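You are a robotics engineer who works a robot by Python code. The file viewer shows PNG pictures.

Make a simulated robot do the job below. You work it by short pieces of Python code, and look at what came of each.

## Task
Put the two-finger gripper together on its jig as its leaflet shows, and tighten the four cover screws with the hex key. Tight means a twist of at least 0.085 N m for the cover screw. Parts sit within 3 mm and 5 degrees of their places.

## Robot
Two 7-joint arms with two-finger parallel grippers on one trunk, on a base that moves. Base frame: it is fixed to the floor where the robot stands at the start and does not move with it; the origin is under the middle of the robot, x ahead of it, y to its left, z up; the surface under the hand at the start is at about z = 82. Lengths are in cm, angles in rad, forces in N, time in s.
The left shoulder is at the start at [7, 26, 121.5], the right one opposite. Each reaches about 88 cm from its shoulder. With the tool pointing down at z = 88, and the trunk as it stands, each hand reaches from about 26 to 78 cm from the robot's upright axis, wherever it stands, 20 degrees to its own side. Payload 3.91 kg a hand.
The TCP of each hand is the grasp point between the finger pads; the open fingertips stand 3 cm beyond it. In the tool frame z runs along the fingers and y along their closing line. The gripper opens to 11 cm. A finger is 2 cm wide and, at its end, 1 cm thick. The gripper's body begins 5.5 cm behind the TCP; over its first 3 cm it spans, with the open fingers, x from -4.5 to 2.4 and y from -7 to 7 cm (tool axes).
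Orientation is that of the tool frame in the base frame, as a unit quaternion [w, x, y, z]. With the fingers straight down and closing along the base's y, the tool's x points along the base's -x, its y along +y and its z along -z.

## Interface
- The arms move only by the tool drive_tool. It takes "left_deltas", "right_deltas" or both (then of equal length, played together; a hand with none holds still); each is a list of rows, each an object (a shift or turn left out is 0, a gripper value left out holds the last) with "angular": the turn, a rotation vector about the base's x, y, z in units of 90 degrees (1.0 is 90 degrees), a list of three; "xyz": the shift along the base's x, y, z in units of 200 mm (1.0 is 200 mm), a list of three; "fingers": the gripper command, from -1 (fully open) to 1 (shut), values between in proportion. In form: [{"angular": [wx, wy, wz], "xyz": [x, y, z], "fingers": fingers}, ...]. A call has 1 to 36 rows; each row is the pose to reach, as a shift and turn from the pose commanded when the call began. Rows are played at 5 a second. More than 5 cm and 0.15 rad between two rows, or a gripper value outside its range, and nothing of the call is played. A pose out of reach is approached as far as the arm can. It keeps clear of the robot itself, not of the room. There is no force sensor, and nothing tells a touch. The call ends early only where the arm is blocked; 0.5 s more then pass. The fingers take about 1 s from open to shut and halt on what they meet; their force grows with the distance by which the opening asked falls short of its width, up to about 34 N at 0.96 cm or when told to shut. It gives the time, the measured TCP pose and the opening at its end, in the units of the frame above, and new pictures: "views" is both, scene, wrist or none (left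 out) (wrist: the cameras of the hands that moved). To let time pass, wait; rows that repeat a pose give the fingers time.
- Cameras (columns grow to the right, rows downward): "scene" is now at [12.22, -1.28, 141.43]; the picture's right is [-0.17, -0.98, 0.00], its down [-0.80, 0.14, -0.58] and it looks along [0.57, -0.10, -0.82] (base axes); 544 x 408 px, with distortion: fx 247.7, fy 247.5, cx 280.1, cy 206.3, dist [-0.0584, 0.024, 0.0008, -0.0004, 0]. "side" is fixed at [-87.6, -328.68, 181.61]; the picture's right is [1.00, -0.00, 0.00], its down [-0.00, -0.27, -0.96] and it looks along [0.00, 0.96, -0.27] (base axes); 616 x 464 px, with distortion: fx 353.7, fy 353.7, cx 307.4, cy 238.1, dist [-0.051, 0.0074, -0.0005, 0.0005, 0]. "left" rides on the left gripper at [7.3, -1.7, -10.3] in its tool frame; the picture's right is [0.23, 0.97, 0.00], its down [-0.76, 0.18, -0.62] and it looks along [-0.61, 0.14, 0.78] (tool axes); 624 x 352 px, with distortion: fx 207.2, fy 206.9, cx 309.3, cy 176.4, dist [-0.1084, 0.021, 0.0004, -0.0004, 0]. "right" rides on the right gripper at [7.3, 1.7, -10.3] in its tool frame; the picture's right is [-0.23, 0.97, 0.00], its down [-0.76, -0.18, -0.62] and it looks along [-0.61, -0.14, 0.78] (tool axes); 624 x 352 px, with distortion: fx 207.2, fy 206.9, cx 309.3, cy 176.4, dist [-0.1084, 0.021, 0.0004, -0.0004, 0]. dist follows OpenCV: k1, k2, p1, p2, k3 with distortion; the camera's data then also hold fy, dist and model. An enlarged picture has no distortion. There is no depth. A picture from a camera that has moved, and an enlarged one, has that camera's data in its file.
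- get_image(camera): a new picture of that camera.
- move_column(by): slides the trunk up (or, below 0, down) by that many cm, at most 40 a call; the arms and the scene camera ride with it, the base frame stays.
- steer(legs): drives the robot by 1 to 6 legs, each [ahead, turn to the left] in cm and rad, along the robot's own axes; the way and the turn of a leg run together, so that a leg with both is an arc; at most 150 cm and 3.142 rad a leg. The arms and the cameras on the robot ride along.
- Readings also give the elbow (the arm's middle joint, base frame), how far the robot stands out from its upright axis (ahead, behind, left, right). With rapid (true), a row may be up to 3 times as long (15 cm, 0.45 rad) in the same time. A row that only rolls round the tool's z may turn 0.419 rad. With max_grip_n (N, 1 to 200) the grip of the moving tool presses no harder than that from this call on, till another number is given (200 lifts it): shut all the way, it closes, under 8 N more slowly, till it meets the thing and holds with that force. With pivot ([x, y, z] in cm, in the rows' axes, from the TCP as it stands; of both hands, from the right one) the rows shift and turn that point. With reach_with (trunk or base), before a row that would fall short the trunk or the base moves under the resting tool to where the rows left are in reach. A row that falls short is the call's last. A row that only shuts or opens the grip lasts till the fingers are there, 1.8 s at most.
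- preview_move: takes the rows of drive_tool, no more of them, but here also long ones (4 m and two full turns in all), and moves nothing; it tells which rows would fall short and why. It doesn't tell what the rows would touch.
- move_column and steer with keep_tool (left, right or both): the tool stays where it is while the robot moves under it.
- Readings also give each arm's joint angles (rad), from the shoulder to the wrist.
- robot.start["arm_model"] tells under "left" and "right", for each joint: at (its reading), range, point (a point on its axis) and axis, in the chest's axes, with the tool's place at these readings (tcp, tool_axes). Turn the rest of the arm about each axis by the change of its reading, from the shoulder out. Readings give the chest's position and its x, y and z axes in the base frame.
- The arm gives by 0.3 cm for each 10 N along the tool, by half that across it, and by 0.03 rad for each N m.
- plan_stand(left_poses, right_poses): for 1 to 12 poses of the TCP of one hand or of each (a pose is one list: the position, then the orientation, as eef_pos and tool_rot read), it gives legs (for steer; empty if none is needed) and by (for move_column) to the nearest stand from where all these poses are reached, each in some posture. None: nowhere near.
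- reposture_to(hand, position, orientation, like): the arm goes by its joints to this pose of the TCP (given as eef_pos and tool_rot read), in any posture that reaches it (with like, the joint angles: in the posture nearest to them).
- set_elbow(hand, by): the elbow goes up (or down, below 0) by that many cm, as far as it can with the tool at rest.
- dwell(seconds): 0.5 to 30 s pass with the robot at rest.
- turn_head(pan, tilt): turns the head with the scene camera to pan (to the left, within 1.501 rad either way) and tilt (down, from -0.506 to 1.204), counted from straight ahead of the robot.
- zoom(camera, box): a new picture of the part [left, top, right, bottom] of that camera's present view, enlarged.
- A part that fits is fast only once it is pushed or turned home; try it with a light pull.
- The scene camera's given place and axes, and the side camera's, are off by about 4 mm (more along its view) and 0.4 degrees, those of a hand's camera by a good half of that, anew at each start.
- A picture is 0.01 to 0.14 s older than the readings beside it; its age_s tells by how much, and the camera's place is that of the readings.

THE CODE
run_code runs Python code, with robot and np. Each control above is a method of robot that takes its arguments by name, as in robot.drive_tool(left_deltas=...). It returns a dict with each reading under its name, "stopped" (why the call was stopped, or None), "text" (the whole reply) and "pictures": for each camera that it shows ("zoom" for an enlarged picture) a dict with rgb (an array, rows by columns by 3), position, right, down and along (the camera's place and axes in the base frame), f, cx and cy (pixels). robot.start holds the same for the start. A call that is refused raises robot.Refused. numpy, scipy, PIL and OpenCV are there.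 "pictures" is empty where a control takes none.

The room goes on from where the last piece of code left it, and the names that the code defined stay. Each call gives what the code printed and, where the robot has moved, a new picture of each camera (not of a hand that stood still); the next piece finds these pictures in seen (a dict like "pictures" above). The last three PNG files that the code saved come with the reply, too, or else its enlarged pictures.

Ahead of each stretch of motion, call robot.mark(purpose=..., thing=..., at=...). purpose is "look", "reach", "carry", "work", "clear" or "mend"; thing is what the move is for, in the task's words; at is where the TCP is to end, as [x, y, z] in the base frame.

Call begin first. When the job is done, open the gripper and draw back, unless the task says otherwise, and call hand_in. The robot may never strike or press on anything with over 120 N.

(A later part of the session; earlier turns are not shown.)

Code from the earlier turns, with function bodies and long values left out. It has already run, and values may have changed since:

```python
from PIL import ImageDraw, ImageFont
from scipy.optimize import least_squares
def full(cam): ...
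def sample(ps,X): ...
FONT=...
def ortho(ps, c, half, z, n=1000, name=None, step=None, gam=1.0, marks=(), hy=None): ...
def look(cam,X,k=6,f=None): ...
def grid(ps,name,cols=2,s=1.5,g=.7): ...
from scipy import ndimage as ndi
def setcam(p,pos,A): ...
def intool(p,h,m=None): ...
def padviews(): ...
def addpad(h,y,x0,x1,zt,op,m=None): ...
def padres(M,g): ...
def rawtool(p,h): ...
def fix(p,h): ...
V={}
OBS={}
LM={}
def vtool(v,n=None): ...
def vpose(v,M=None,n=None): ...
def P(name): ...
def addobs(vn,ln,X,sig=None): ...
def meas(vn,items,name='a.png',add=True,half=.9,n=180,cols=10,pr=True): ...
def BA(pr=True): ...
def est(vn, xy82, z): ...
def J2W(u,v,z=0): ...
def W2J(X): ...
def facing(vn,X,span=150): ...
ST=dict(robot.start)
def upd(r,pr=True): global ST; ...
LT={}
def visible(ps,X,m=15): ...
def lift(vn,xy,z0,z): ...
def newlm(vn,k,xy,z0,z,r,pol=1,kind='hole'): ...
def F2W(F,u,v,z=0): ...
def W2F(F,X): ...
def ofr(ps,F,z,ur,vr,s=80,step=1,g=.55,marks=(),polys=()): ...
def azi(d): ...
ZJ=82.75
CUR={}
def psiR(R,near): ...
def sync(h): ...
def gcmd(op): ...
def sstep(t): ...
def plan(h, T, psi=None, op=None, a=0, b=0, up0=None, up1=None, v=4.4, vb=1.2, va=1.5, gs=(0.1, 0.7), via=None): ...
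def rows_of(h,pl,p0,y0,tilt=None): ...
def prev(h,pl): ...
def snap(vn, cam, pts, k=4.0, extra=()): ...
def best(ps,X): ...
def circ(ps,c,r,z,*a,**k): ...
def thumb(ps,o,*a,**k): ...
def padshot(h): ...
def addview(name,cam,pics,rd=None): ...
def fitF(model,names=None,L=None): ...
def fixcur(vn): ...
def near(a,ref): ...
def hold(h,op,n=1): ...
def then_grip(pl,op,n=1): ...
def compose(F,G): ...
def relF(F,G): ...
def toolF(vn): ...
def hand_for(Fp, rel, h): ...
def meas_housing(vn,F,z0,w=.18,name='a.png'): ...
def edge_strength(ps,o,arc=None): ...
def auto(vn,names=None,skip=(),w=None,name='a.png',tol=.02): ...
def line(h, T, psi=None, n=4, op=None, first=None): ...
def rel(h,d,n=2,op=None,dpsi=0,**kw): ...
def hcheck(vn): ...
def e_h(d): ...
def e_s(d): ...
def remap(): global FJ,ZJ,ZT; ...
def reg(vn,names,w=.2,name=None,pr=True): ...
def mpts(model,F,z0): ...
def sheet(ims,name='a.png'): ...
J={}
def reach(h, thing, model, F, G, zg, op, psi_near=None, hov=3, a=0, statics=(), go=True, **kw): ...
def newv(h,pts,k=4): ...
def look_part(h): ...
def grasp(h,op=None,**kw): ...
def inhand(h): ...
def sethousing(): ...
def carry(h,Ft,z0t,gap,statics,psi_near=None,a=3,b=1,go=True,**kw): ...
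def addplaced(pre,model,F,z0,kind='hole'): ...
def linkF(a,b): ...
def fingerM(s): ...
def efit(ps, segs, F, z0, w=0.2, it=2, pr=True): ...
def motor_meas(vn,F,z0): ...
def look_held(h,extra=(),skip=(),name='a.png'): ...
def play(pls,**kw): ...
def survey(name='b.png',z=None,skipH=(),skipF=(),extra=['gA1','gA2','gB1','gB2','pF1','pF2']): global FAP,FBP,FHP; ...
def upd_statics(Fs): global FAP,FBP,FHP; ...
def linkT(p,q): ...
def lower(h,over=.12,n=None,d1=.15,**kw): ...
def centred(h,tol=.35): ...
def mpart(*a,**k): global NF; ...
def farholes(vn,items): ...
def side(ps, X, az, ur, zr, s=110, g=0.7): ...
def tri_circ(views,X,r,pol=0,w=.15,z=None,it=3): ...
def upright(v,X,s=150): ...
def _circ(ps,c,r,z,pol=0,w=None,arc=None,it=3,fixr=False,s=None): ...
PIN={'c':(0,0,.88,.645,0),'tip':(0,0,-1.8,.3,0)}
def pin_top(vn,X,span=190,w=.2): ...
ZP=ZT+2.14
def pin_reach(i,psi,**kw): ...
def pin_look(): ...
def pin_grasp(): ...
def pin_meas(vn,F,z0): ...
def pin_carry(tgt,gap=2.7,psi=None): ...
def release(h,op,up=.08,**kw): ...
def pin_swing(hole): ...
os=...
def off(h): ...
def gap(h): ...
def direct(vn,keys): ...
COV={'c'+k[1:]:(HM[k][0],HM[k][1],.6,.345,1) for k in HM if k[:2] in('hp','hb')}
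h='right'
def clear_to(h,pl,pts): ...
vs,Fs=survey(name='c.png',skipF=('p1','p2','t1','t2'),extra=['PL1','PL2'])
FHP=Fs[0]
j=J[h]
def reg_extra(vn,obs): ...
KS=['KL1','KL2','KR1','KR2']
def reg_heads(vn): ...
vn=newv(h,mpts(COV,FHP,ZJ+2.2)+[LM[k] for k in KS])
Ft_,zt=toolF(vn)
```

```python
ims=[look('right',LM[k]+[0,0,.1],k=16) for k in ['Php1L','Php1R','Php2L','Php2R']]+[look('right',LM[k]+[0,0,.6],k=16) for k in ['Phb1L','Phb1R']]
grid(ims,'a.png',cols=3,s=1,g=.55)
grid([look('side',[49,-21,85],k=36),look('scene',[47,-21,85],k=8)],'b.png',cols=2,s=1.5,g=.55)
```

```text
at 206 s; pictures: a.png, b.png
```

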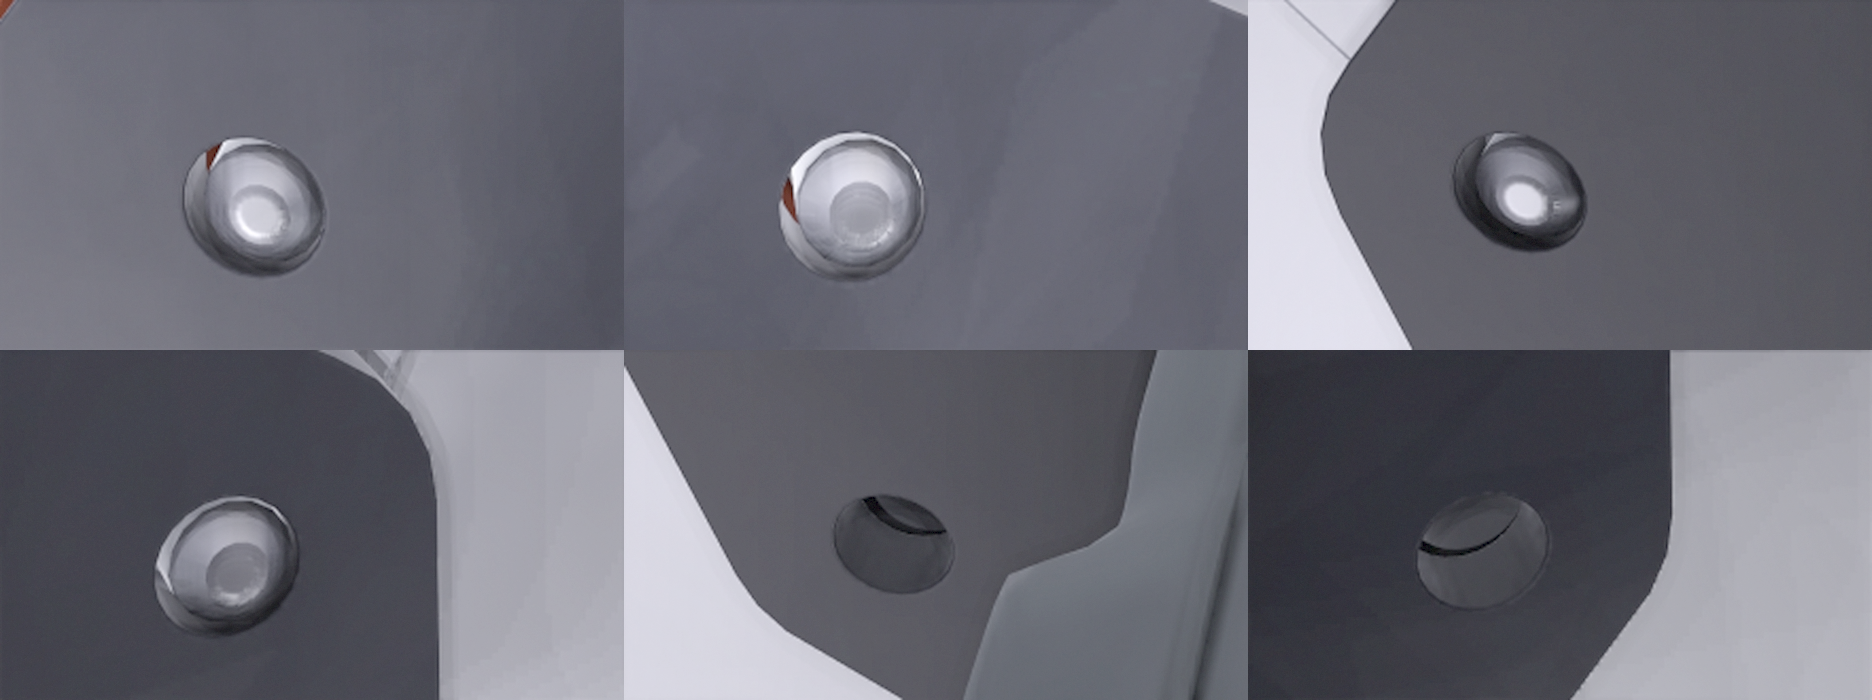

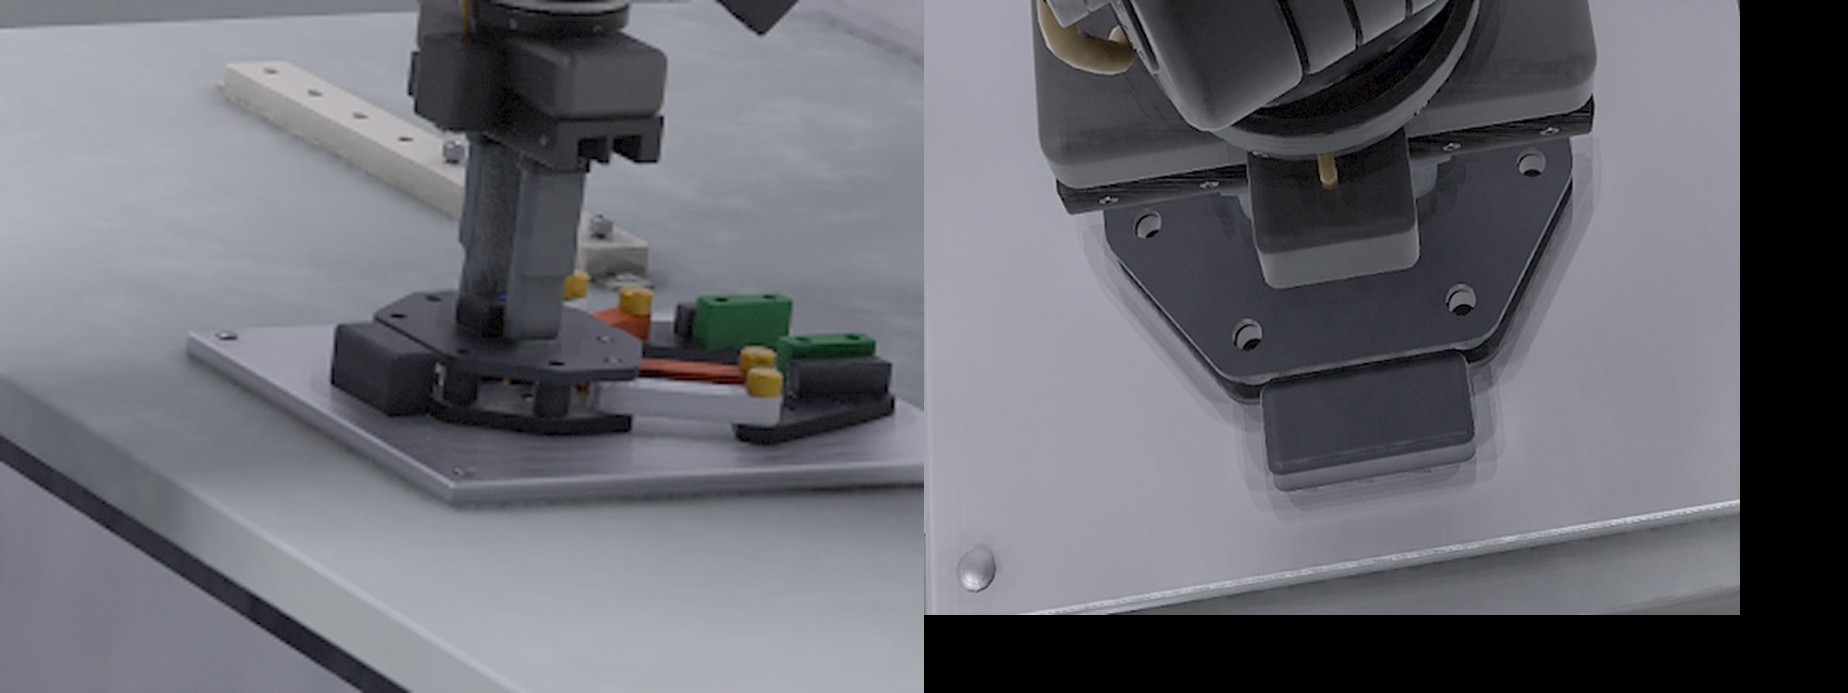

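```python
ks=['1L','1R','2L','2R']
vn=newv('right',[LM['Php'+k] for k in ks]+[LM[k] for k in KS],k=6)
reg_heads(vn)
ims=[];Hh=[];Tt=[]
for k in ks:
    X=LM['Php'+k]
    o=circ(P(vn),X,.345,ZJ+2.8,0,w=.12)
    t=circ(P(vn),X,.135,ZJ+3.0,0,w=.05)
    Hh.append(o);Tt.append(t)
    ims+=[thumb(P(vn),o,.5,240,k),thumb(P(vn),t,.5,240,k)]
    print(k,o.round(3),t.round(3),(t[:2]-o[:2]).round(3))
grid(ims,'a.png',cols=4,s=1)
c=vpose(V[vn])[0]; print(c)
def f(x):
    r=[]
    for o,t in zip(Hh,Tt):
        z=ZJ+2.8+x[3]; p=c+(o[:3]-c)*(z-c[2])/(o[2]-c[2])
        d=t[:2]-np.array(FHP[:2]); r+=list(p[:2]-(t[:2]+x[:2]+x[2]*np.array([-d[1],d[0]])))
    return r
s=least_squares(f,np.zeros(4)); print(s.x,s.fun.round(3))
```

```text
['KL1', 'KL2', 'KR2']
reg [-0.12 -0.01  0.06] [ 0.01 -0.    0.01] maxres 0.4
1L [ 52.056 -18.637  85.801   0.352   0.002] [ 52.109 -18.699  86.001   0.151   0.007] [ 0.053 -0.062]
1R [ 52.734 -22.506  85.801   0.28    0.011] [ 52.689 -22.558  86.001   0.154   0.004] [-0.045 -0.052]
2L [ 50.432 -16.293  85.801   0.247   0.012] [ 50.393 -16.312  86.001   0.122   0.005] [-0.039 -0.019]
2R [ 51.773 -25.357  85.801   0.35    0.002] [ 51.819 -25.361  86.001   0.151   0.002] [ 0.046 -0.003]
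[ 56.949 -22.004  99.513]
[ 0.003  0.041 -0.003  0.021] [-0.056  0.026  0.053  0.023  0.032 -0.026 -0.029 -0.024]
at 206 s; pictures: a.png
```

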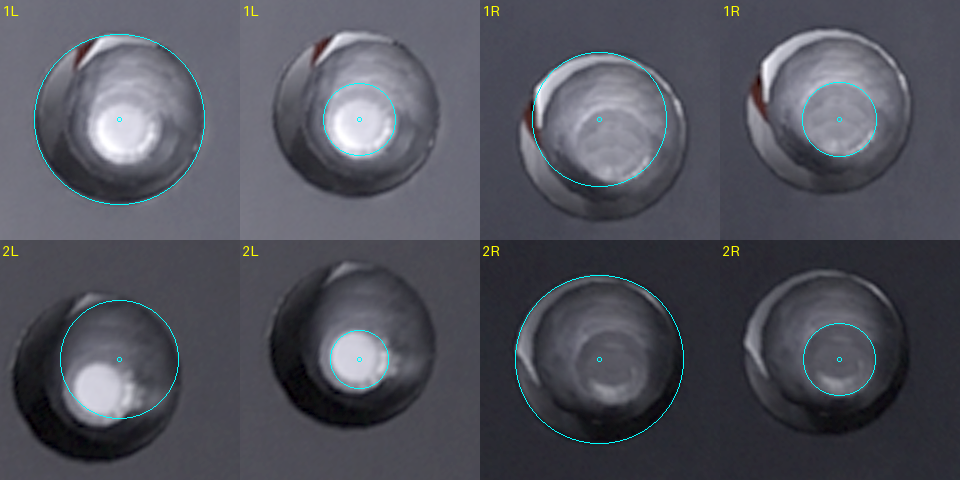

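```python
ims=[];Hh=[];Tt=[]
for k in ks:
    X=LM['Php'+k]+[-.08,.03,0]
    o=circ(P(vn),X,.35,ZJ+2.8,0,w=.06,fixr=True)
    t=circ(P(vn),LM['Php'+k]+[-.04,-.01,0],.15,ZJ+3.0,0,w=.04,fixr=True)
    Hh.append(o);Tt.append(t)
    ims+=[thumb(P(vn),o,.5,240,k),thumb(P(vn),t,.5,240,k)]
    print(k,o.round(3),t.round(3),(t[:2]-o[:2]).round(3))
grid(ims,'a.png',cols=4,s=1)
s=least_squares(f,np.zeros(4)); print(s.x,s.fun.round(3))
```

```text
1L [ 52.055 -18.637  85.801   0.35    0.004] [ 52.107 -18.699  86.001   0.15    0.007] [ 0.052 -0.062]
1R [ 52.658 -22.526  85.801   0.35    0.003] [ 52.688 -22.557  86.001   0.15    0.004] [ 0.03  -0.031]
2L [ 50.351 -16.198  85.801   0.35    0.003] [ 50.407 -16.29   86.001   0.15    0.006] [ 0.056 -0.092]
2R [ 51.773 -25.357  85.801   0.35    0.002] [ 51.819 -25.361  86.001   0.15    0.002] [ 0.047 -0.003]
[0.003 0.034 0.    0.128] [-0.009 -0.005  0.007  0.001  0.004  0.003 -0.002  0.   ]
at 206 s; pictures: a.png
```

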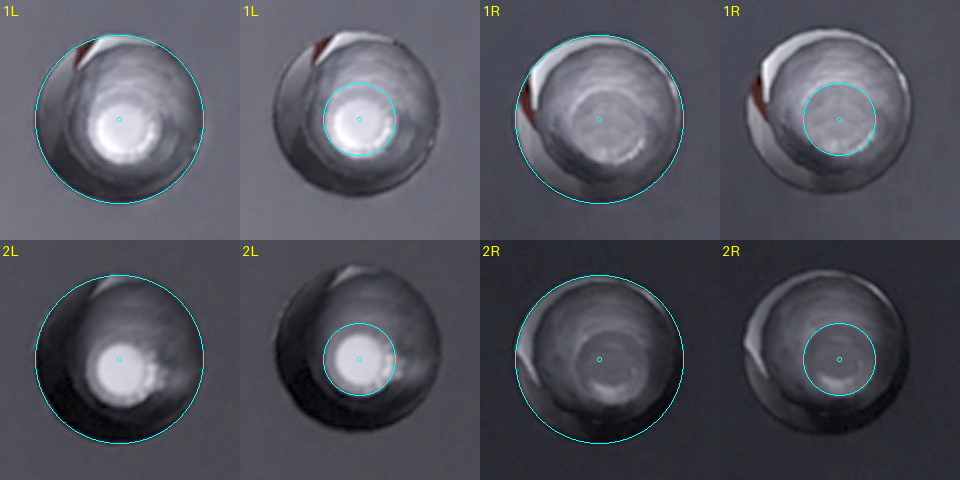

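```python
h='right'
robot.mark(purpose='work',thing='cover',at=(CUR[h]+[0,0,-.15]).tolist())
rel(h,[0.0,-.05,-.2],n=2)
def covgap():
    vn=newv('right',[LM['Php'+k] for k in ks]+[LM[k] for k in KS],k=6)
    reg_heads(vn)
    ims=[];Hh=[];Tt=[]
    for k in ks:
        t=circ(P(vn),LM['Php'+k]+[-.04,-.01,0],.15,ZJ+3.0,0,w=.05,fixr=True)
        cand=[circ(P(vn),t[:2]+np.array(d),.35,ZJ+2.8,0,w=.05,fixr=True) for d in ([0,0],[-.05,0],[-.05,.06],[0,.05])]
        o=min(cand,key=lambda o:o[4])
        Hh.append(o);Tt.append(t)
        ims+=[thumb(P(vn),o,.5,240,k),thumb(P(vn),t,.5,240,k)]
        print(k,o.round(3),t.round(3),(t[:2]-o[:2]).round(3))
    grid(ims,'a.png',cols=4,s=1)
    c=vpose(V[vn])[0]
    def f(x):
        r=[]
        for o,t in zip(Hh,Tt):
            z=ZJ+2.8+x[3]; p=c+(o[:3]-c)*(z-c[2])/(o[2]-c[2])
            d=t[:2]-np.array(FHP[:2]); r+=list(p[:2]-(t[:2]+x[:2]+x[2]*np.array([-d[1],d[0]])))
        return r
    s=least_squares(f,np.zeros(4)); print(s.x,s.fun.round(3)); print(toolF(vn))
covgap()
grid([look('right',LM[k]+[0,0,.6],k=16) for k in ['Phb1L','Phb1R']],'b.png',cols=2,s=1,g=.55)
```

```text
right t 206.8 rows 2 at [ 49.28 -21.11  88.97] err [0.084 0.024 0.112] psi 188.60 (-0.07) tilt [0.1  0.24] w 2.34 q [1.237, -0.12, -2.105, 1.817, -1.166, -0.44, 0.393] cz 138.1
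['KL1', 'KL2', 'KR2']
reg [-0.12 -0.02  0.06] [ 0.   -0.    0.01] maxres 0.4
1L [ 52.056 -18.638  85.801   0.35    0.004] [ 52.107 -18.699  86.001   0.15    0.008] [ 0.051 -0.061]
1R [ 52.659 -22.526  85.801   0.35    0.003] [ 52.689 -22.557  86.001   0.15    0.004] [ 0.03 -0.03]
2L [ 50.352 -16.199  85.801   0.35    0.003] [ 50.407 -16.291  86.001   0.15    0.007] [ 0.055 -0.092]
2R [ 51.774 -25.357  85.801   0.35    0.002] [ 51.82  -25.36   86.001   0.15    0.002] [ 0.046 -0.003]
[0.004 0.034 0.    0.129] [-0.008 -0.005  0.007  0.001  0.003  0.003 -0.002  0.   ]
((np.float64(49.20313761391321), np.float64(-21.083998219156953), np.float64(188.68060258570483)), np.float64(89.04936257626912))
at 207 s; pictures: scene, side, a.png, b.png
```

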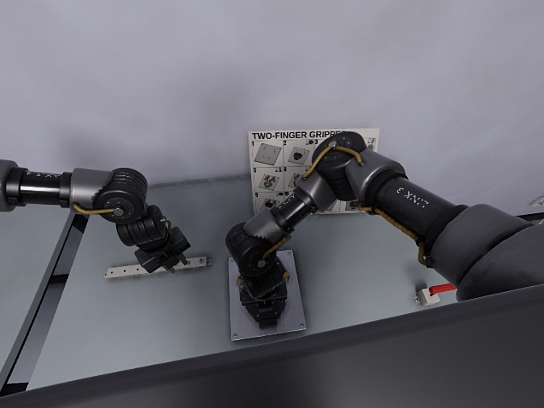

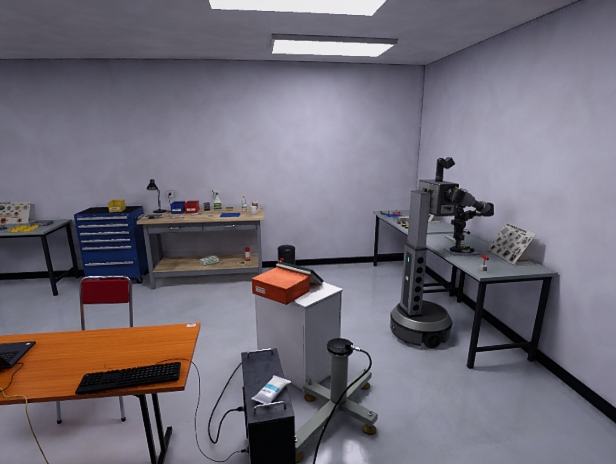

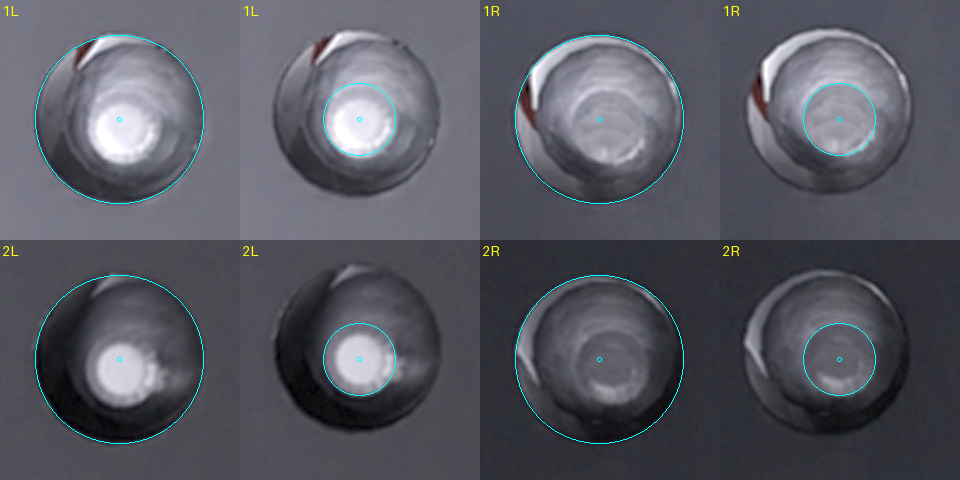

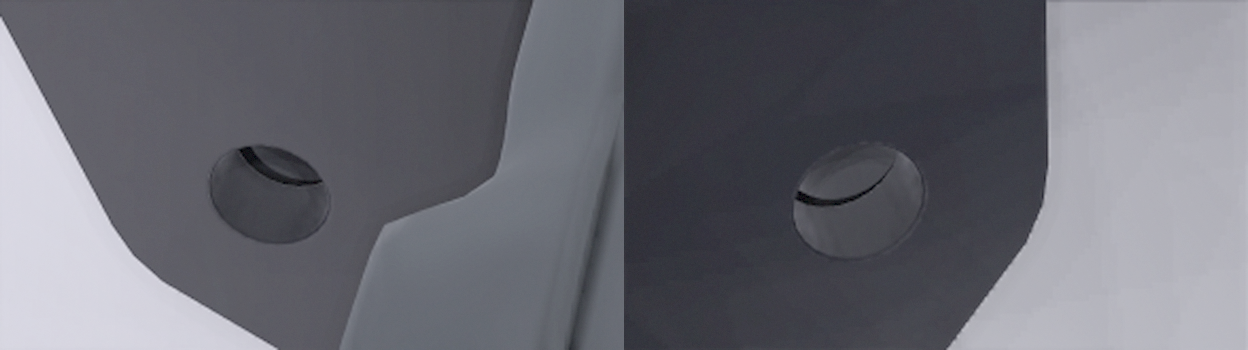

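```python
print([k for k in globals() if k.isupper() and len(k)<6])
print(list(V)[-40:])
print(sorted(os.listdir('.')))
for k in ['MOT','MMOD','HMOD']:
    if k in globals(): print(k,globals()[k])
```

```text
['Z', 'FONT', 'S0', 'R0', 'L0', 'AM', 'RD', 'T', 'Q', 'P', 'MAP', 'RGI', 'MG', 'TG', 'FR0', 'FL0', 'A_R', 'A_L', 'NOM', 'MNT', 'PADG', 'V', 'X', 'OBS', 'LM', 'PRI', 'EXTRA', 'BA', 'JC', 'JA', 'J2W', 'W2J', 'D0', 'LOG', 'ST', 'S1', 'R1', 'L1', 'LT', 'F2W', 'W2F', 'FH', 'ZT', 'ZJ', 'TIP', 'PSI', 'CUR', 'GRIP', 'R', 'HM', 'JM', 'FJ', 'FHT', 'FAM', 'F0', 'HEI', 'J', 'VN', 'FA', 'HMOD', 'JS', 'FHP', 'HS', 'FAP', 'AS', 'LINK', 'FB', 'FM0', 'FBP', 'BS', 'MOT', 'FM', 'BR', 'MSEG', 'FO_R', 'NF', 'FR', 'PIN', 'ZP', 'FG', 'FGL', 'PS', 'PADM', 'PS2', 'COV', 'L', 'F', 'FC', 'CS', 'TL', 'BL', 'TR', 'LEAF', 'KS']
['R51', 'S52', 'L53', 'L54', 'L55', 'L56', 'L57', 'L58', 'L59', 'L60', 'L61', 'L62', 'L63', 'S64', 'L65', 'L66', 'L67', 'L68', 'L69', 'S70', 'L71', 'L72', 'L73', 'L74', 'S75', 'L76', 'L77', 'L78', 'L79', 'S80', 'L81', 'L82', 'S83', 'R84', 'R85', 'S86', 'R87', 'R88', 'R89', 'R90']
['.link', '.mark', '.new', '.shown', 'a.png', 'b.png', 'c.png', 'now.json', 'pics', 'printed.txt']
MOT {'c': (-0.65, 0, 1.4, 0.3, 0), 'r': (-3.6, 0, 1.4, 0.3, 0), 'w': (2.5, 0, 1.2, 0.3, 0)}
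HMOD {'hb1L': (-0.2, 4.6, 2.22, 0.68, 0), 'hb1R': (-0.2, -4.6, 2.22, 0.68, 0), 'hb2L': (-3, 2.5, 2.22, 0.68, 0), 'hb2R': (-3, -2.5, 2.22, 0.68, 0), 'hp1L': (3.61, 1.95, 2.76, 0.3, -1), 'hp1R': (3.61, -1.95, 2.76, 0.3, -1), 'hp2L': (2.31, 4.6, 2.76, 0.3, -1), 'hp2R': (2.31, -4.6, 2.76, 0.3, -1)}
at 207 s; pictures: none, as the robot has not moved
```

```python
ims=[ofr(P(v),FHP,ZJ+2.0,(-7,7),(-7,7),s=60,step=1,g=.5) for v in ['S83','R87']]
grid(ims,'a.png',cols=2,s=1)
for v in list(V)[-16:]: print(v,np.round(vpose(V[v])[0],1),len(V[v]['pics']))
```

```text
S75 [ 31.6 -25.  157.7] 4
L76 [ 64.1 -24.2  99.5] 8
L77 [ 64.  -24.2  97.8] 6
L78 [73.1 22.7 98.5] 2
L79 [73.  22.8 95.9] 2
S80 [ 31.6 -25.  157.9] 3
L81 [ 59.2 -14.5  99.6] 5
L82 [ 59.2 -14.7  97.7] 5
S83 [ 31.5 -25.1 157.7] 3
R84 [ 89.5 -73.4  99.6] 3
R85 [ 89.8 -73.5  96.2] 3
S86 [ 31.8 -25.  157.9] 3
R87 [ 56.9 -21.9 100.8] 6
R88 [ 56.9 -22.   99.5] 5
R89 [ 56.9 -22.   99.5] 7
R90 [ 57.  -22.   99.5] 7
at 207 s; pictures: a.png
```

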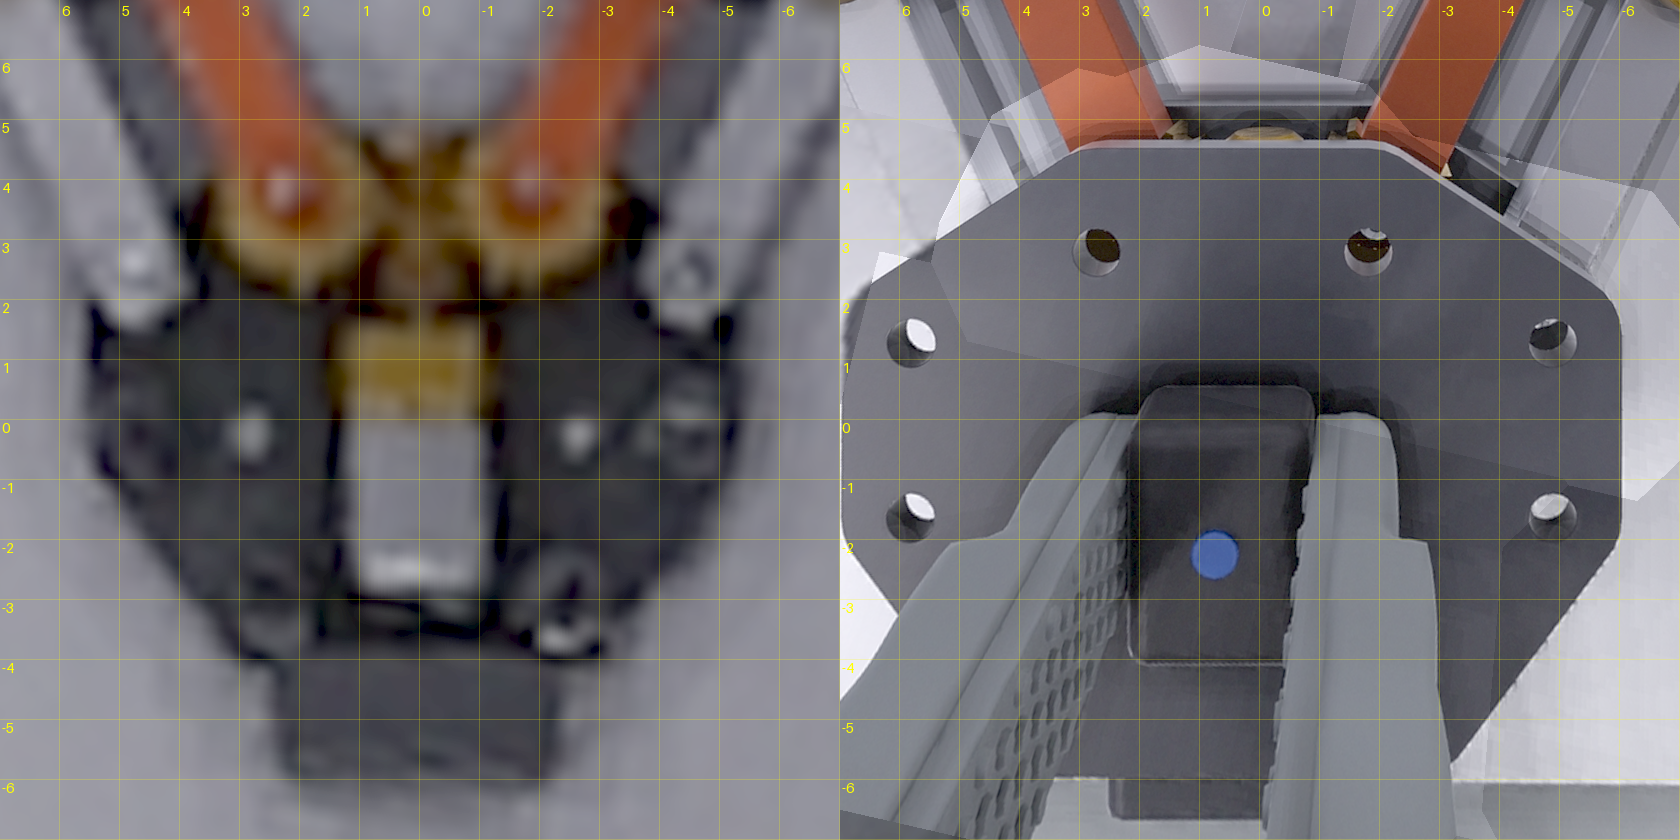

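```python
rel(h,[0.0,0,-.5],n=2)
covgap()
grid([look('right',LM[k]+[0,0,.6],k=16) for k in ['Phb1L','Phb1R']],'b.png',cols=2,s=1,g=.55)
```

```text
right t 207.5 rows 2 at [ 49.28 -21.11  88.96] err [0.   0.   0.49] psi 188.60 (0.00) tilt [0.21 0.25] w 2.35 q [1.237, -0.12, -2.103, 1.815, -1.166, -0.44, 0.389] cz 138.19
['KL1', 'KL2', 'KR2']
reg [-0.12 -0.01  0.07] [ 0.01 -0.    0.01] maxres 0.4
1L [ 52.054 -18.636  85.801   0.35    0.004] [ 52.107 -18.699  86.001   0.15    0.008] [ 0.053 -0.062]
1R [ 52.658 -22.526  85.801   0.35    0.002] [ 52.689 -22.558  86.001   0.15    0.005] [ 0.031 -0.032]
2L [ 50.35  -16.198  85.801   0.35    0.004] [ 50.406 -16.29   86.001   0.15    0.007] [ 0.056 -0.092]
2R [ 51.773 -25.357  85.801   0.35    0.002] [ 51.82  -25.36   86.001   0.15    0.002] [ 0.047 -0.003]
[0.003 0.034 0.    0.128] [-0.009 -0.004  0.006  0.002  0.004  0.003 -0.001 -0.   ]
((np.float64(49.20056057831049), np.float64(-21.082418573696714), np.float64(188.68466422046362)), np.float64(89.04931991679766))
at 208 s; pictures: scene, side, a.png, b.png
```

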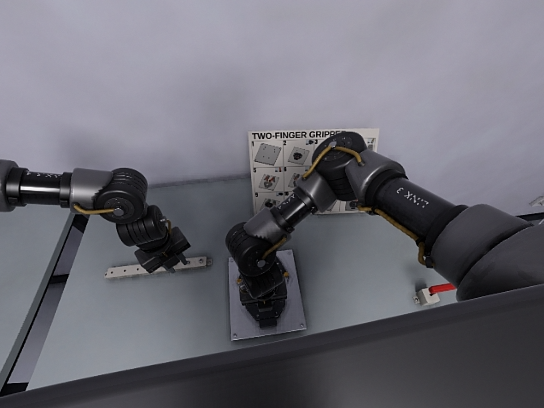

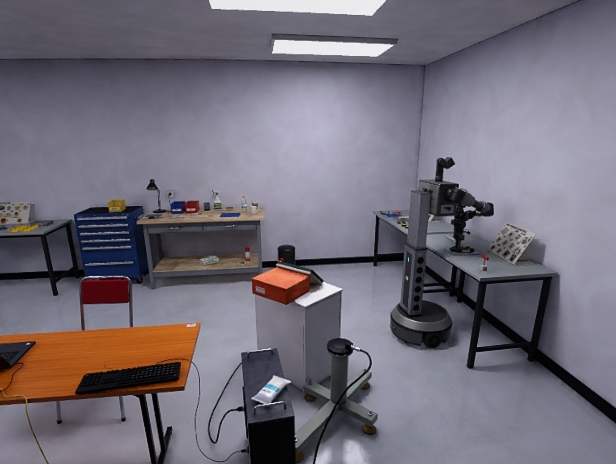

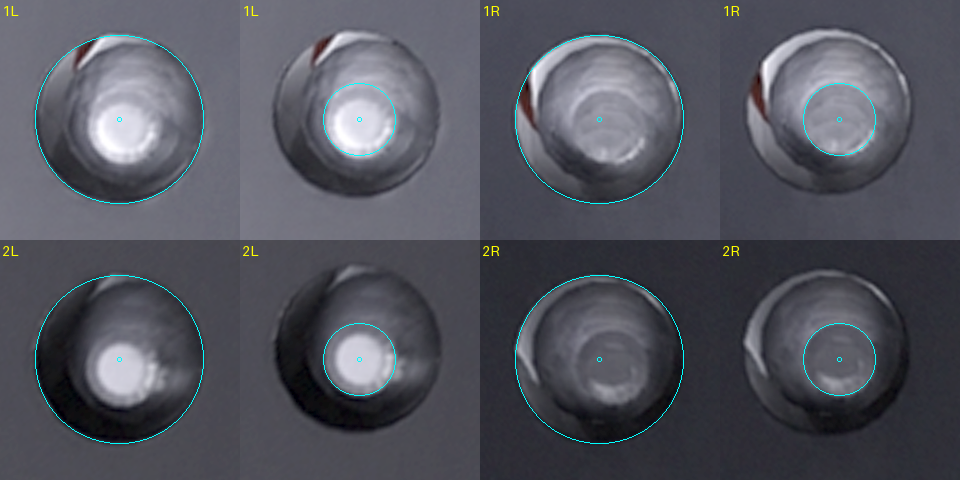

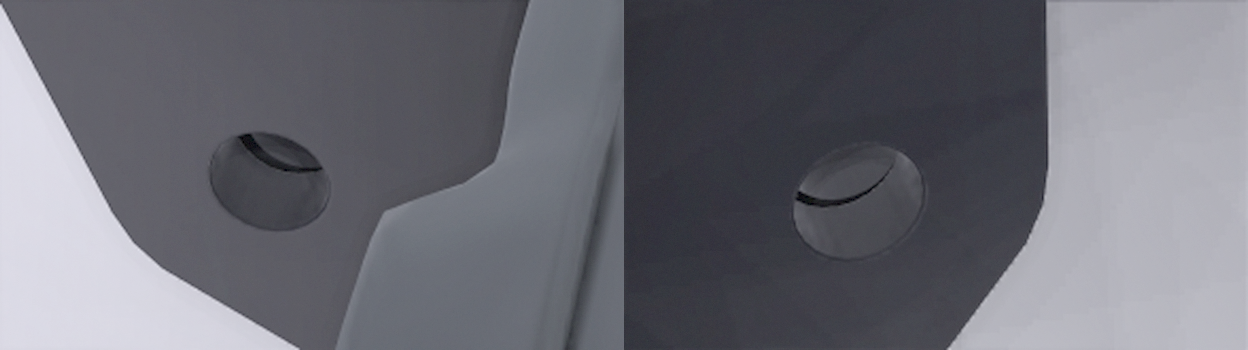

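```python
grid([look('scene',[50.9,-68.6,90],k=8),look('side',[50.9,-68.6,88],k=24)],'a.png',cols=2,s=1.5,g=.7)
print(ST['right_joint angles'],ST['left_joint angles'])
print({k:v for k,v in ST.items() if k not in('text',)})
```

```text
.066, -0.283, 0.382]
{'stopped': None, 't': 207.5, 'left_eef_pos': [56.79, 2.68, 96.08], 'left_tool_rot': [0.002, 0.938, 0.346, 0.001], 'left_gripper_width': 2.62, 'left_joint angles': [1.497, 0.513, -2.1, 1.993, -1.066, -0.283, 0.382], 'left_elbow': [52.69, 23.0, 134.18], 'right_eef_pos': [49.28, -21.11, 88.96], 'right_tool_rot': [-0.002, 0.997, 0.075, 0.002], 'right_gripper_width': 2.35, 'right_joint angles': [1.237, -0.12, -2.103, 1.815, -1.166, -0.44, 0.389], 'right_elbow': [63.93, -37.12, 124.25], 'trunk travel left (down, up)': [-89.2, 4.8], 'robot x, y, heading': [19.53, -26.18, 0.174], 'stands out': [49.6, 28.4, 49.9, 32.4], 'chest position': [19.51, -25.97, 138.19], 'chest axes': [[0.984, 0.1783, 0.0016], [-0.1783, 0.984, 0.0004], [-0.0015, -0.0007, 1.0]], 'head pan, tilt': [-0.175, 0.956], 'pictures': {'scene': {'position': array([ 12.22,  -1.28, 141.43]), 'right': array([-0.174, -0.985,  0.   ]), 'down': array([-0.804,  0.142, -0.577]), 'along': array([ 0.568, -0.101, -0.817]), 'f': 247.7, 'cx': 280.1, 'cy': 206.3, 'fy': 247.5, 'dist': array([-0.058,  0.024,  0.001, -0.   ,  0.   ]), 'model': 'radial', 'age_s': 0.045, 'rgb': array([[[160, 156, 173],
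        [161, 157, 173],
        [159, 156, 172],
        ...,
        [144, 141, 155],
        [142, 139, 153],
        [143, 140, 154]],

       [[160, 156, 172],
        [160, 156, 172],
        [159, 156, 172],
        ...,
        [142, 138, 153],
        [144, 140, 155],
        [143, 140, 155]],

       [[159, 156, 173],
        [159, 157, 173],
        [159, 157, 172],
        ...,
        [142, 138, 153],
        [143, 139, 154],
        [143, 140, 155]],

       ...,

       [[ 37,  36,  43],
        [ 37,  37,  43],
        [ 37,  36,  42],
        ...,
        [ 95,  93,  97],
        [ 93,  91,  95],
        [ 93,  92,  95]],

       [[ 37,  36,  42],
        [ 37,  36,  42],
        [ 37,  37,  42],
        ...,
        [ 95,  93,  98],
        [ 94,  93,  97],
        [ 93,  92,  95]],

       [[ 37,  37,  40],
        [ 36,  36,  41],
        [ 36,  37,  41],
        ...,
        [ 95,  94,  99],
        [ 95,  94,  98],
        [ 93,  92,  95]]], shape=(408, 544, 3), dtype=uint8)}, 'right': {'position': array([ 38.01, -25.82, 122.89]), 'right': array([ 0.228,  0.974, -0.   ]), 'down': array([ 0.762, -0.178,  0.622]), 'along': array([ 0.606, -0.142, -0.783]), 'f': 207.2, 'cx': 309.3, 'cy': 176.4, 'fy': 206.9, 'dist': array([-0.108,  0.021,  0.   , -0.   ,  0.   ]), 'model': 'radial', 'age_s': 0.049, 'rgb': array([[[151, 154, 166],
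        [151, 153, 167],
        [152, 153, 168],
        ...,
        [101, 105, 113],
        [101, 106, 114],
        [101, 106, 115]],

       [[152, 154, 168],
        [151, 152, 166],
        [151, 152, 167],
        ...,
        [101, 105, 113],
        [100, 105, 114],
        [101, 105, 114]],

       [[151, 153, 167],
        [152, 153, 168],
        [152, 153, 167],
        ...,
        [102, 107, 115],
        [101, 106, 115],
        [102, 107, 115]],

       ...,

       [[135, 133, 149],
        [135, 132, 150],
        [135, 133, 150],
        ...,
        [169, 167, 184],
        [169, 167, 184],
        [168, 165, 184]],

       [[134, 132, 148],
        [134, 132, 149],
        [135, 132, 149],
        ...,
        [168, 166, 183],
        [169, 166, 184],
        [168, 166, 185]],

       [[134, 131, 148],
        [133, 131, 147],
        [135, 133, 149],
        ...,
        [169, 166, 184],
        [168, 166, 182],
        [166, 166, 181]]], shape=(352, 624, 3), dtype=uint8)}, 'left': {'position': array([ 53.11,  17.16, 127.16]), 'right': array([-0.227,  0.974, -0.   ]), 'down': array([0.762, 0.178, 0.622]), 'along': array([ 0.606,  0.141, -0.783]), 'f': 207.2, 'cx': 309.3, 'cy': 176.4, 'fy': 206.9, 'dist': array([-0.108,  0.021,  0.   , -0.   ,  0.   ]), 'model': 'radial', 'age_s': 0.043, 'rgb': array([[[116, 118, 125],
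        [115, 117, 125],
        [117, 119, 127],
        ...,
        [127, 130, 139],
        [130, 133, 142],
        [131, 135, 144]],

       [[115, 118, 125],
        [115, 118, 125],
        [116, 118, 125],
        ...,
        [131, 133, 141],
        [133, 136, 145],
        [132, 135, 145]],

       [[116, 119, 126],
        [116, 118, 125],
        [116, 119, 125],
        ...,
        [133, 135, 143],
        [137, 139, 148],
        [137, 139, 149]],

       ...,

       [[158, 155, 168],
        [158, 155, 168],
        [157, 154, 167],
        ...,
        [155, 153, 166],
        [157, 154, 167],
        [157, 154, 168]],

       [[157, 154, 168],
        [157, 153, 167],
        [157, 153, 167],
        ...,
        [155, 153, 166],
        [156, 154, 167],
        [156, 153, 167]],

       [[156, 153, 168],
        [156, 152, 167],
        [158, 154, 168],
        ...,
        [158, 156, 169],
        [155, 154, 167],
        [157, 154, 169]]], shape=(352, 624, 3), dtype=uint8)}, 'side': {'position': array([ -87.6 , -328.68,  181.61]), 'right': array([ 1., -0.,  0.]), 'down': array([-0.   , -0.271, -0.963]), 'along': array([ 0.   ,  0.963, -0.271]), 'f': 353.7, 'cx': 307.4, 'cy': 238.1, 'fy': 353.7, 'dist': array([-0.051,  0.007, -0.001,  0.001,  0.   ]), 'model': 'radial', 'age_s': 0.073, 'rgb': array([[[ 88,  86,  97],
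        [ 88,  85,  97],
        [ 87,  85,  97],
        ...,
        [ 81,  77,  92],
        [ 82,  78,  94],
        [ 79,  76,  92]],

       [[ 89,  87,  98],
        [ 89,  87,  99],
        [ 89,  86,  98],
        ...,
        [ 80,  76,  93],
        [ 80,  77,  93],
        [ 79,  76,  92]],

       [[ 88,  86,  98],
        [ 88,  86,  98],
        [ 88,  87,  98],
        ...,
        [ 82,  78,  95],
        [ 80,  77,  93],
        [ 80,  78,  93]],

       ...,

       [[127, 125, 140],
        [127, 125, 139],
        [128, 125, 140],
        ...,
        [115, 115, 130],
        [113, 114, 128],
        [114, 115, 129]],

       [[126, 124, 138],
        [126, 123, 137],
        [126, 124, 138],
        ...,
        [113, 114, 129],
        [114, 115, 130],
        [114, 115, 130]],

       [[124, 123, 137],
        [125, 123, 137],
        [126, 123, 137],
        ...,
        [113, 115, 130],
        [114, 115, 131],
        [114, 115, 130]]], shape=(464, 616, 3), dtype=uint8)}}, 'arm_model': {'left': {'at': [2.18236, 0.19722, -2.09579, 1.19573, -1.45997, 0.69255, 2.4459], 'range': [[-1.15192, 2.96706], [-0.40143, 2.56563], [-2.56563, 2.56563], [0.03491, 2.51327], [-1.46608, 1.46608], [-2.00713, 2.00713], [-3.00197, 3.00197]], 'point': [[6.98, 18.79, 0.01], [6.98, 26.02, 0.01], [16.09, 28.25, 6.4], [38.68, 30.81, 20.35], [56.55, 15.68, 20.36], [60.35, 18.85, 14.39], [60.35, 18.85, 8.89]], 'axis': [[0.0, -1.0, 0.0001], [-0.5743, 0.0001, 0.8186], [-0.8028, -0.1959, -0.5632], [0.4165, 0.4915, -0.7648], [-0.5906, -0.4932, -0.6387], [-0.6408, 0.7677, -0.0003], [-0.0003, 0.0001, 1.0]], 'slides': [False, False, False, False, False, False, False], 'tcp': [60.36, 18.85, -4.61], 'tool_axes': [[-1.0, 0.0001, -0.0003], [0.0001, 1.0, -0.0001], [0.0003, -0.0001, -1.0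]]}, 'right': {'at': [2.21709, 0.69743, -1.86488, 2.06752, -1.45997, 0.49148, 2.89515], 'range': [[-1.15192, 2.96706], [-0.40143, 2.56563], [-2.56563, 2.56563], [0.03491, 2.51327], [-1.46608, 1.46608], [-2.00713, 2.00713], [-3.00197, 3.00197]], 'point': [[6.98, -18.77, 0.01], [6.98, -26.01, 0.01], [13.92, -33.3, 5.25], [32.19, -48.03, 17.91], [41.65, -26.63, 17.11], [45.2, -27.53, 10.27], [45.2, -27.53, 4.77]], 'axis': [[0.0, -1.0, 0.0001], [0.6024, -0.0001, -0.7982], [0.6118, -0.6423, 0.4618], [-0.428, 0.2222, 0.8761], [0.8549, -0.215, 0.4722], [0.2442, 0.9697, -0.0004], [0.0001, -0.0004, -1.0]], 'slides': [False, False, False, False, False, False, False], 'tcp': [45.2, -27.54, -8.73], 'tool_axes': [[-1.0, 0.0002, -0.0001], [0.0002, 1.0, -0.0004], [0.0001, -0.0004, -1.0]]}}, "left joints allow a turn about the tool's z of": [3.491, -2.618], "right joints allow a turn about the tool's z of": [2.618, -3.491]}
at 208 s; pictures: a.png
```

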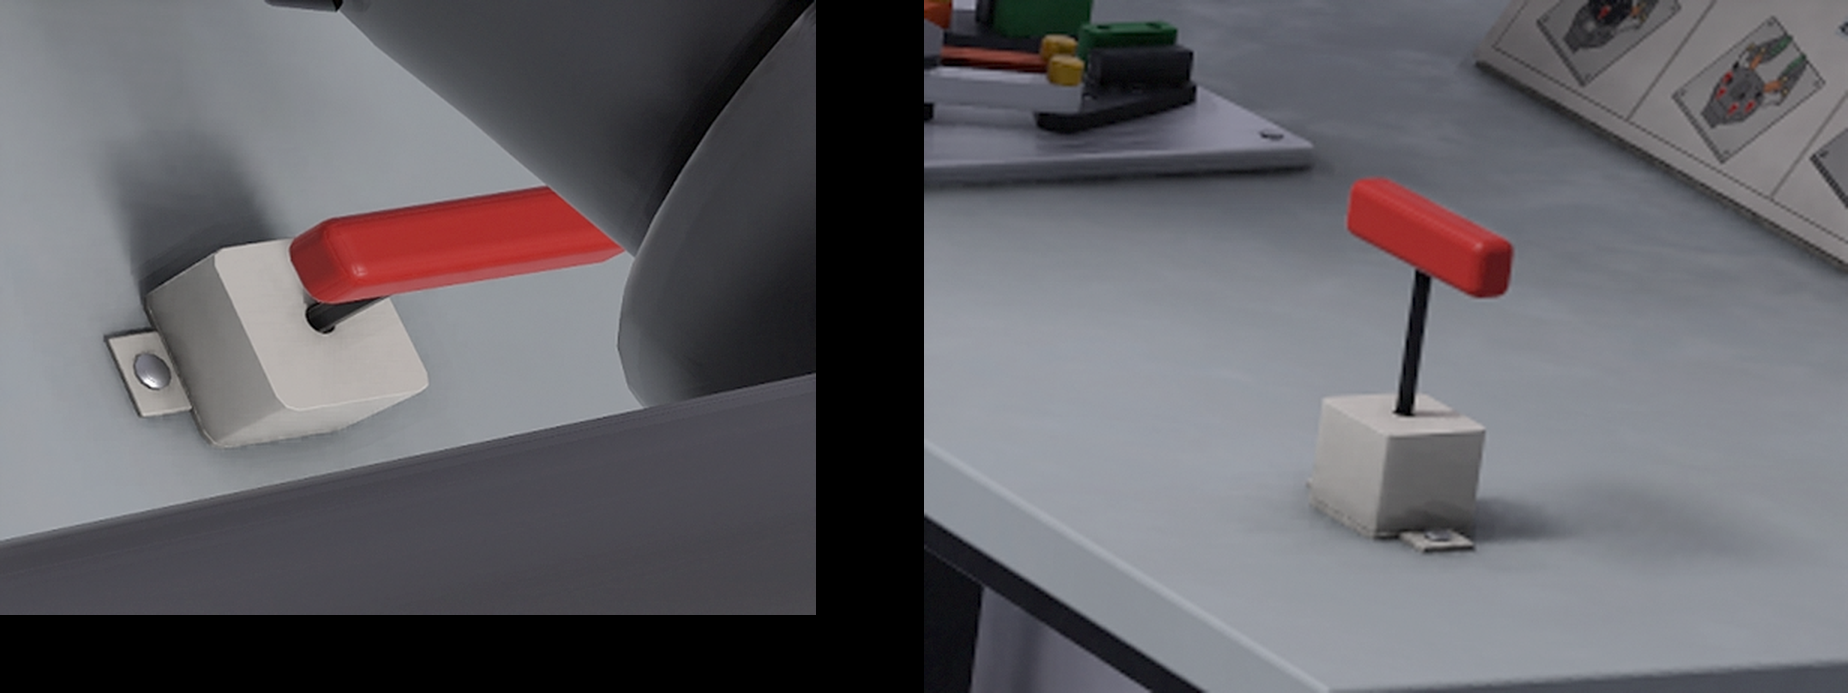

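```python
grid([look('left',LM['sc%d'%i],k=16) for i in (1,2,3)]+[look('left',LM['rackR'],k=16)],'a.png',cols=2,s=1.4,g=.7)
print(PIN,ZP)
```

```text
{'c': (0, 0, 0.88, 0.645, 0), 'tip': (0, 0, -1.8, 0.3, 0)} 84.14082369556976
at 208 s; pictures: a.png
```

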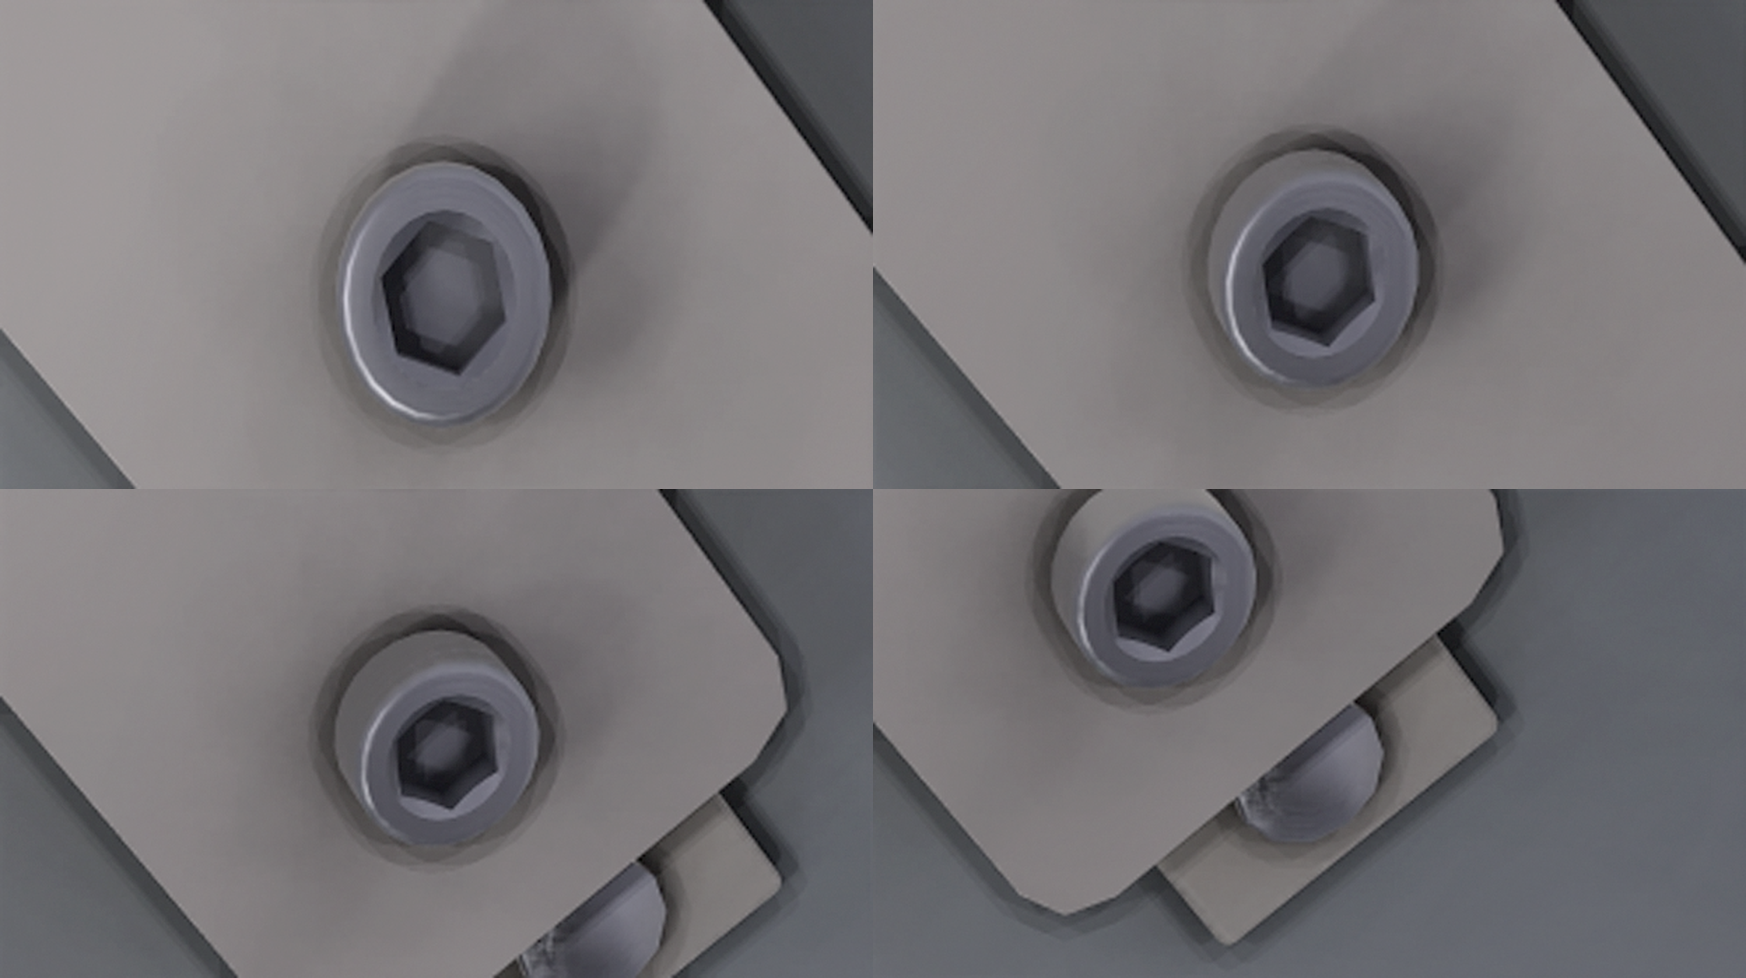

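```python
from scipy.optimize import minimize
def hexfit(ps,X,w=.15,a0=None,fita=False,far=False):
    # hexagon of the socket in the plane z=X[2]; returns x,y,z,apothem,angle of a flat's normal (deg, mod 60),score
    p=best(ps,X); n=200; half=.75; s=n/(2*half)
    xs=X[0]-half+(np.arange(n)+.5)/s; ys=X[1]-half+(np.arange(n)+.5)/s
    G=np.stack(np.broadcast_arrays(xs[:,None],ys[None,:],np.full((1,1),float(X[2]))),-1)
    im=np.log(sample(p,G).astype(float).mean(2)+12)
    t=np.linspace(-.11,.11,9); A=a0 or HEXA
    def score(img,x,y,th,a,d=.022):
        ang=np.radians(th+60*np.arange(6)); N=np.c_[np.cos(ang),np.sin(ang)]; Tn=np.c_[-N[:,1],N[:,0]]
        q=np.array([x,y])+N[:,None]*a+Tn[:,None]*t[None,:,None]
        f=lambda q:ndi.map_coordinates(img,[(q[...,0]-xs[0])*s,(q[...,1]-ys[0])*s],order=1,mode='nearest')
        c=(f(q+N[:,None]*d)-f(q-N[:,None]*d)); return (np.sign(c)*np.abs(c)**.6).mean()
    i1=ndi.gaussian_filter(im,2.5); i2=ndi.gaussian_filter(im,1.2)
    g=np.arange(-w,w+1e-6,.03); cand=[(score(i1,X[0]+a,X[1]+b,th,A,.035),X[0]+a,X[1]+b,th) for a in g for b in g for th in range(0,60,10)]
    _,x,y,th=max(cand)
    x0=np.array([x,y,th/300,A]); k=4 if fita else 3
    fn=lambda z:-score(i2,z[0],z[1],z[2]*300,z[3] if fita else A,.015)
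    o=minimize(fn,x0[:k],method='Nelder-Mead',options=dict(initial_simplex=np.r_[[x0[:k]],x0[:k]+.015*np.eye(k)],xatol=5e-4,fatol=1e-5))
    return np.array([o.x[0],o.x[1],X[2],o.x[3] if fita else A,(o.x[2]*300)%60,-o.fun])
def hexthumb(ps,o,half=.8,n=240,lab=''):
    I=ortho(best(ps,o),o,half,o[2],n=n,gam=.6); D=ImageDraw.Draw(I); s=n/(2*half)
    a=np.radians(o[4]+30+60*np.arange(7)); r=o[3]/np.cos(np.pi/6)
    D.line([((half-r*np.sin(x))*s-.5,(half-r*np.cos(x))*s-.5) for x in a],fill=(0,255,255)); D.text((2,2),lab,fill=(255,255,0),font=FONT); return I
HEXA=.26
vn=newv('left',[LM['sc%d'%i] for i in range(4)]+[LM['rackR']],k=6); vS=vn
ims=[]
for i in range(4):
    X=LM['sc%d'%i]+[0,0,.02]
    if not visible(P(vn),X): continue
    o=hexfit(P(vn),X,w=.24,fita=True); print(i,o.round(3)); ims.append(hexthumb(P(vn),o,lab=str(i)))
sheet(ims)
```

```text
1 [61.078  7.817 84.473  0.258 37.228  0.64 ]
2 [61.638  3.879 84.479  0.254 38.343  0.701]
3 [62.2   -0.033 84.485  0.271 39.341  0.743]
at 208 s; pictures: a.png
```

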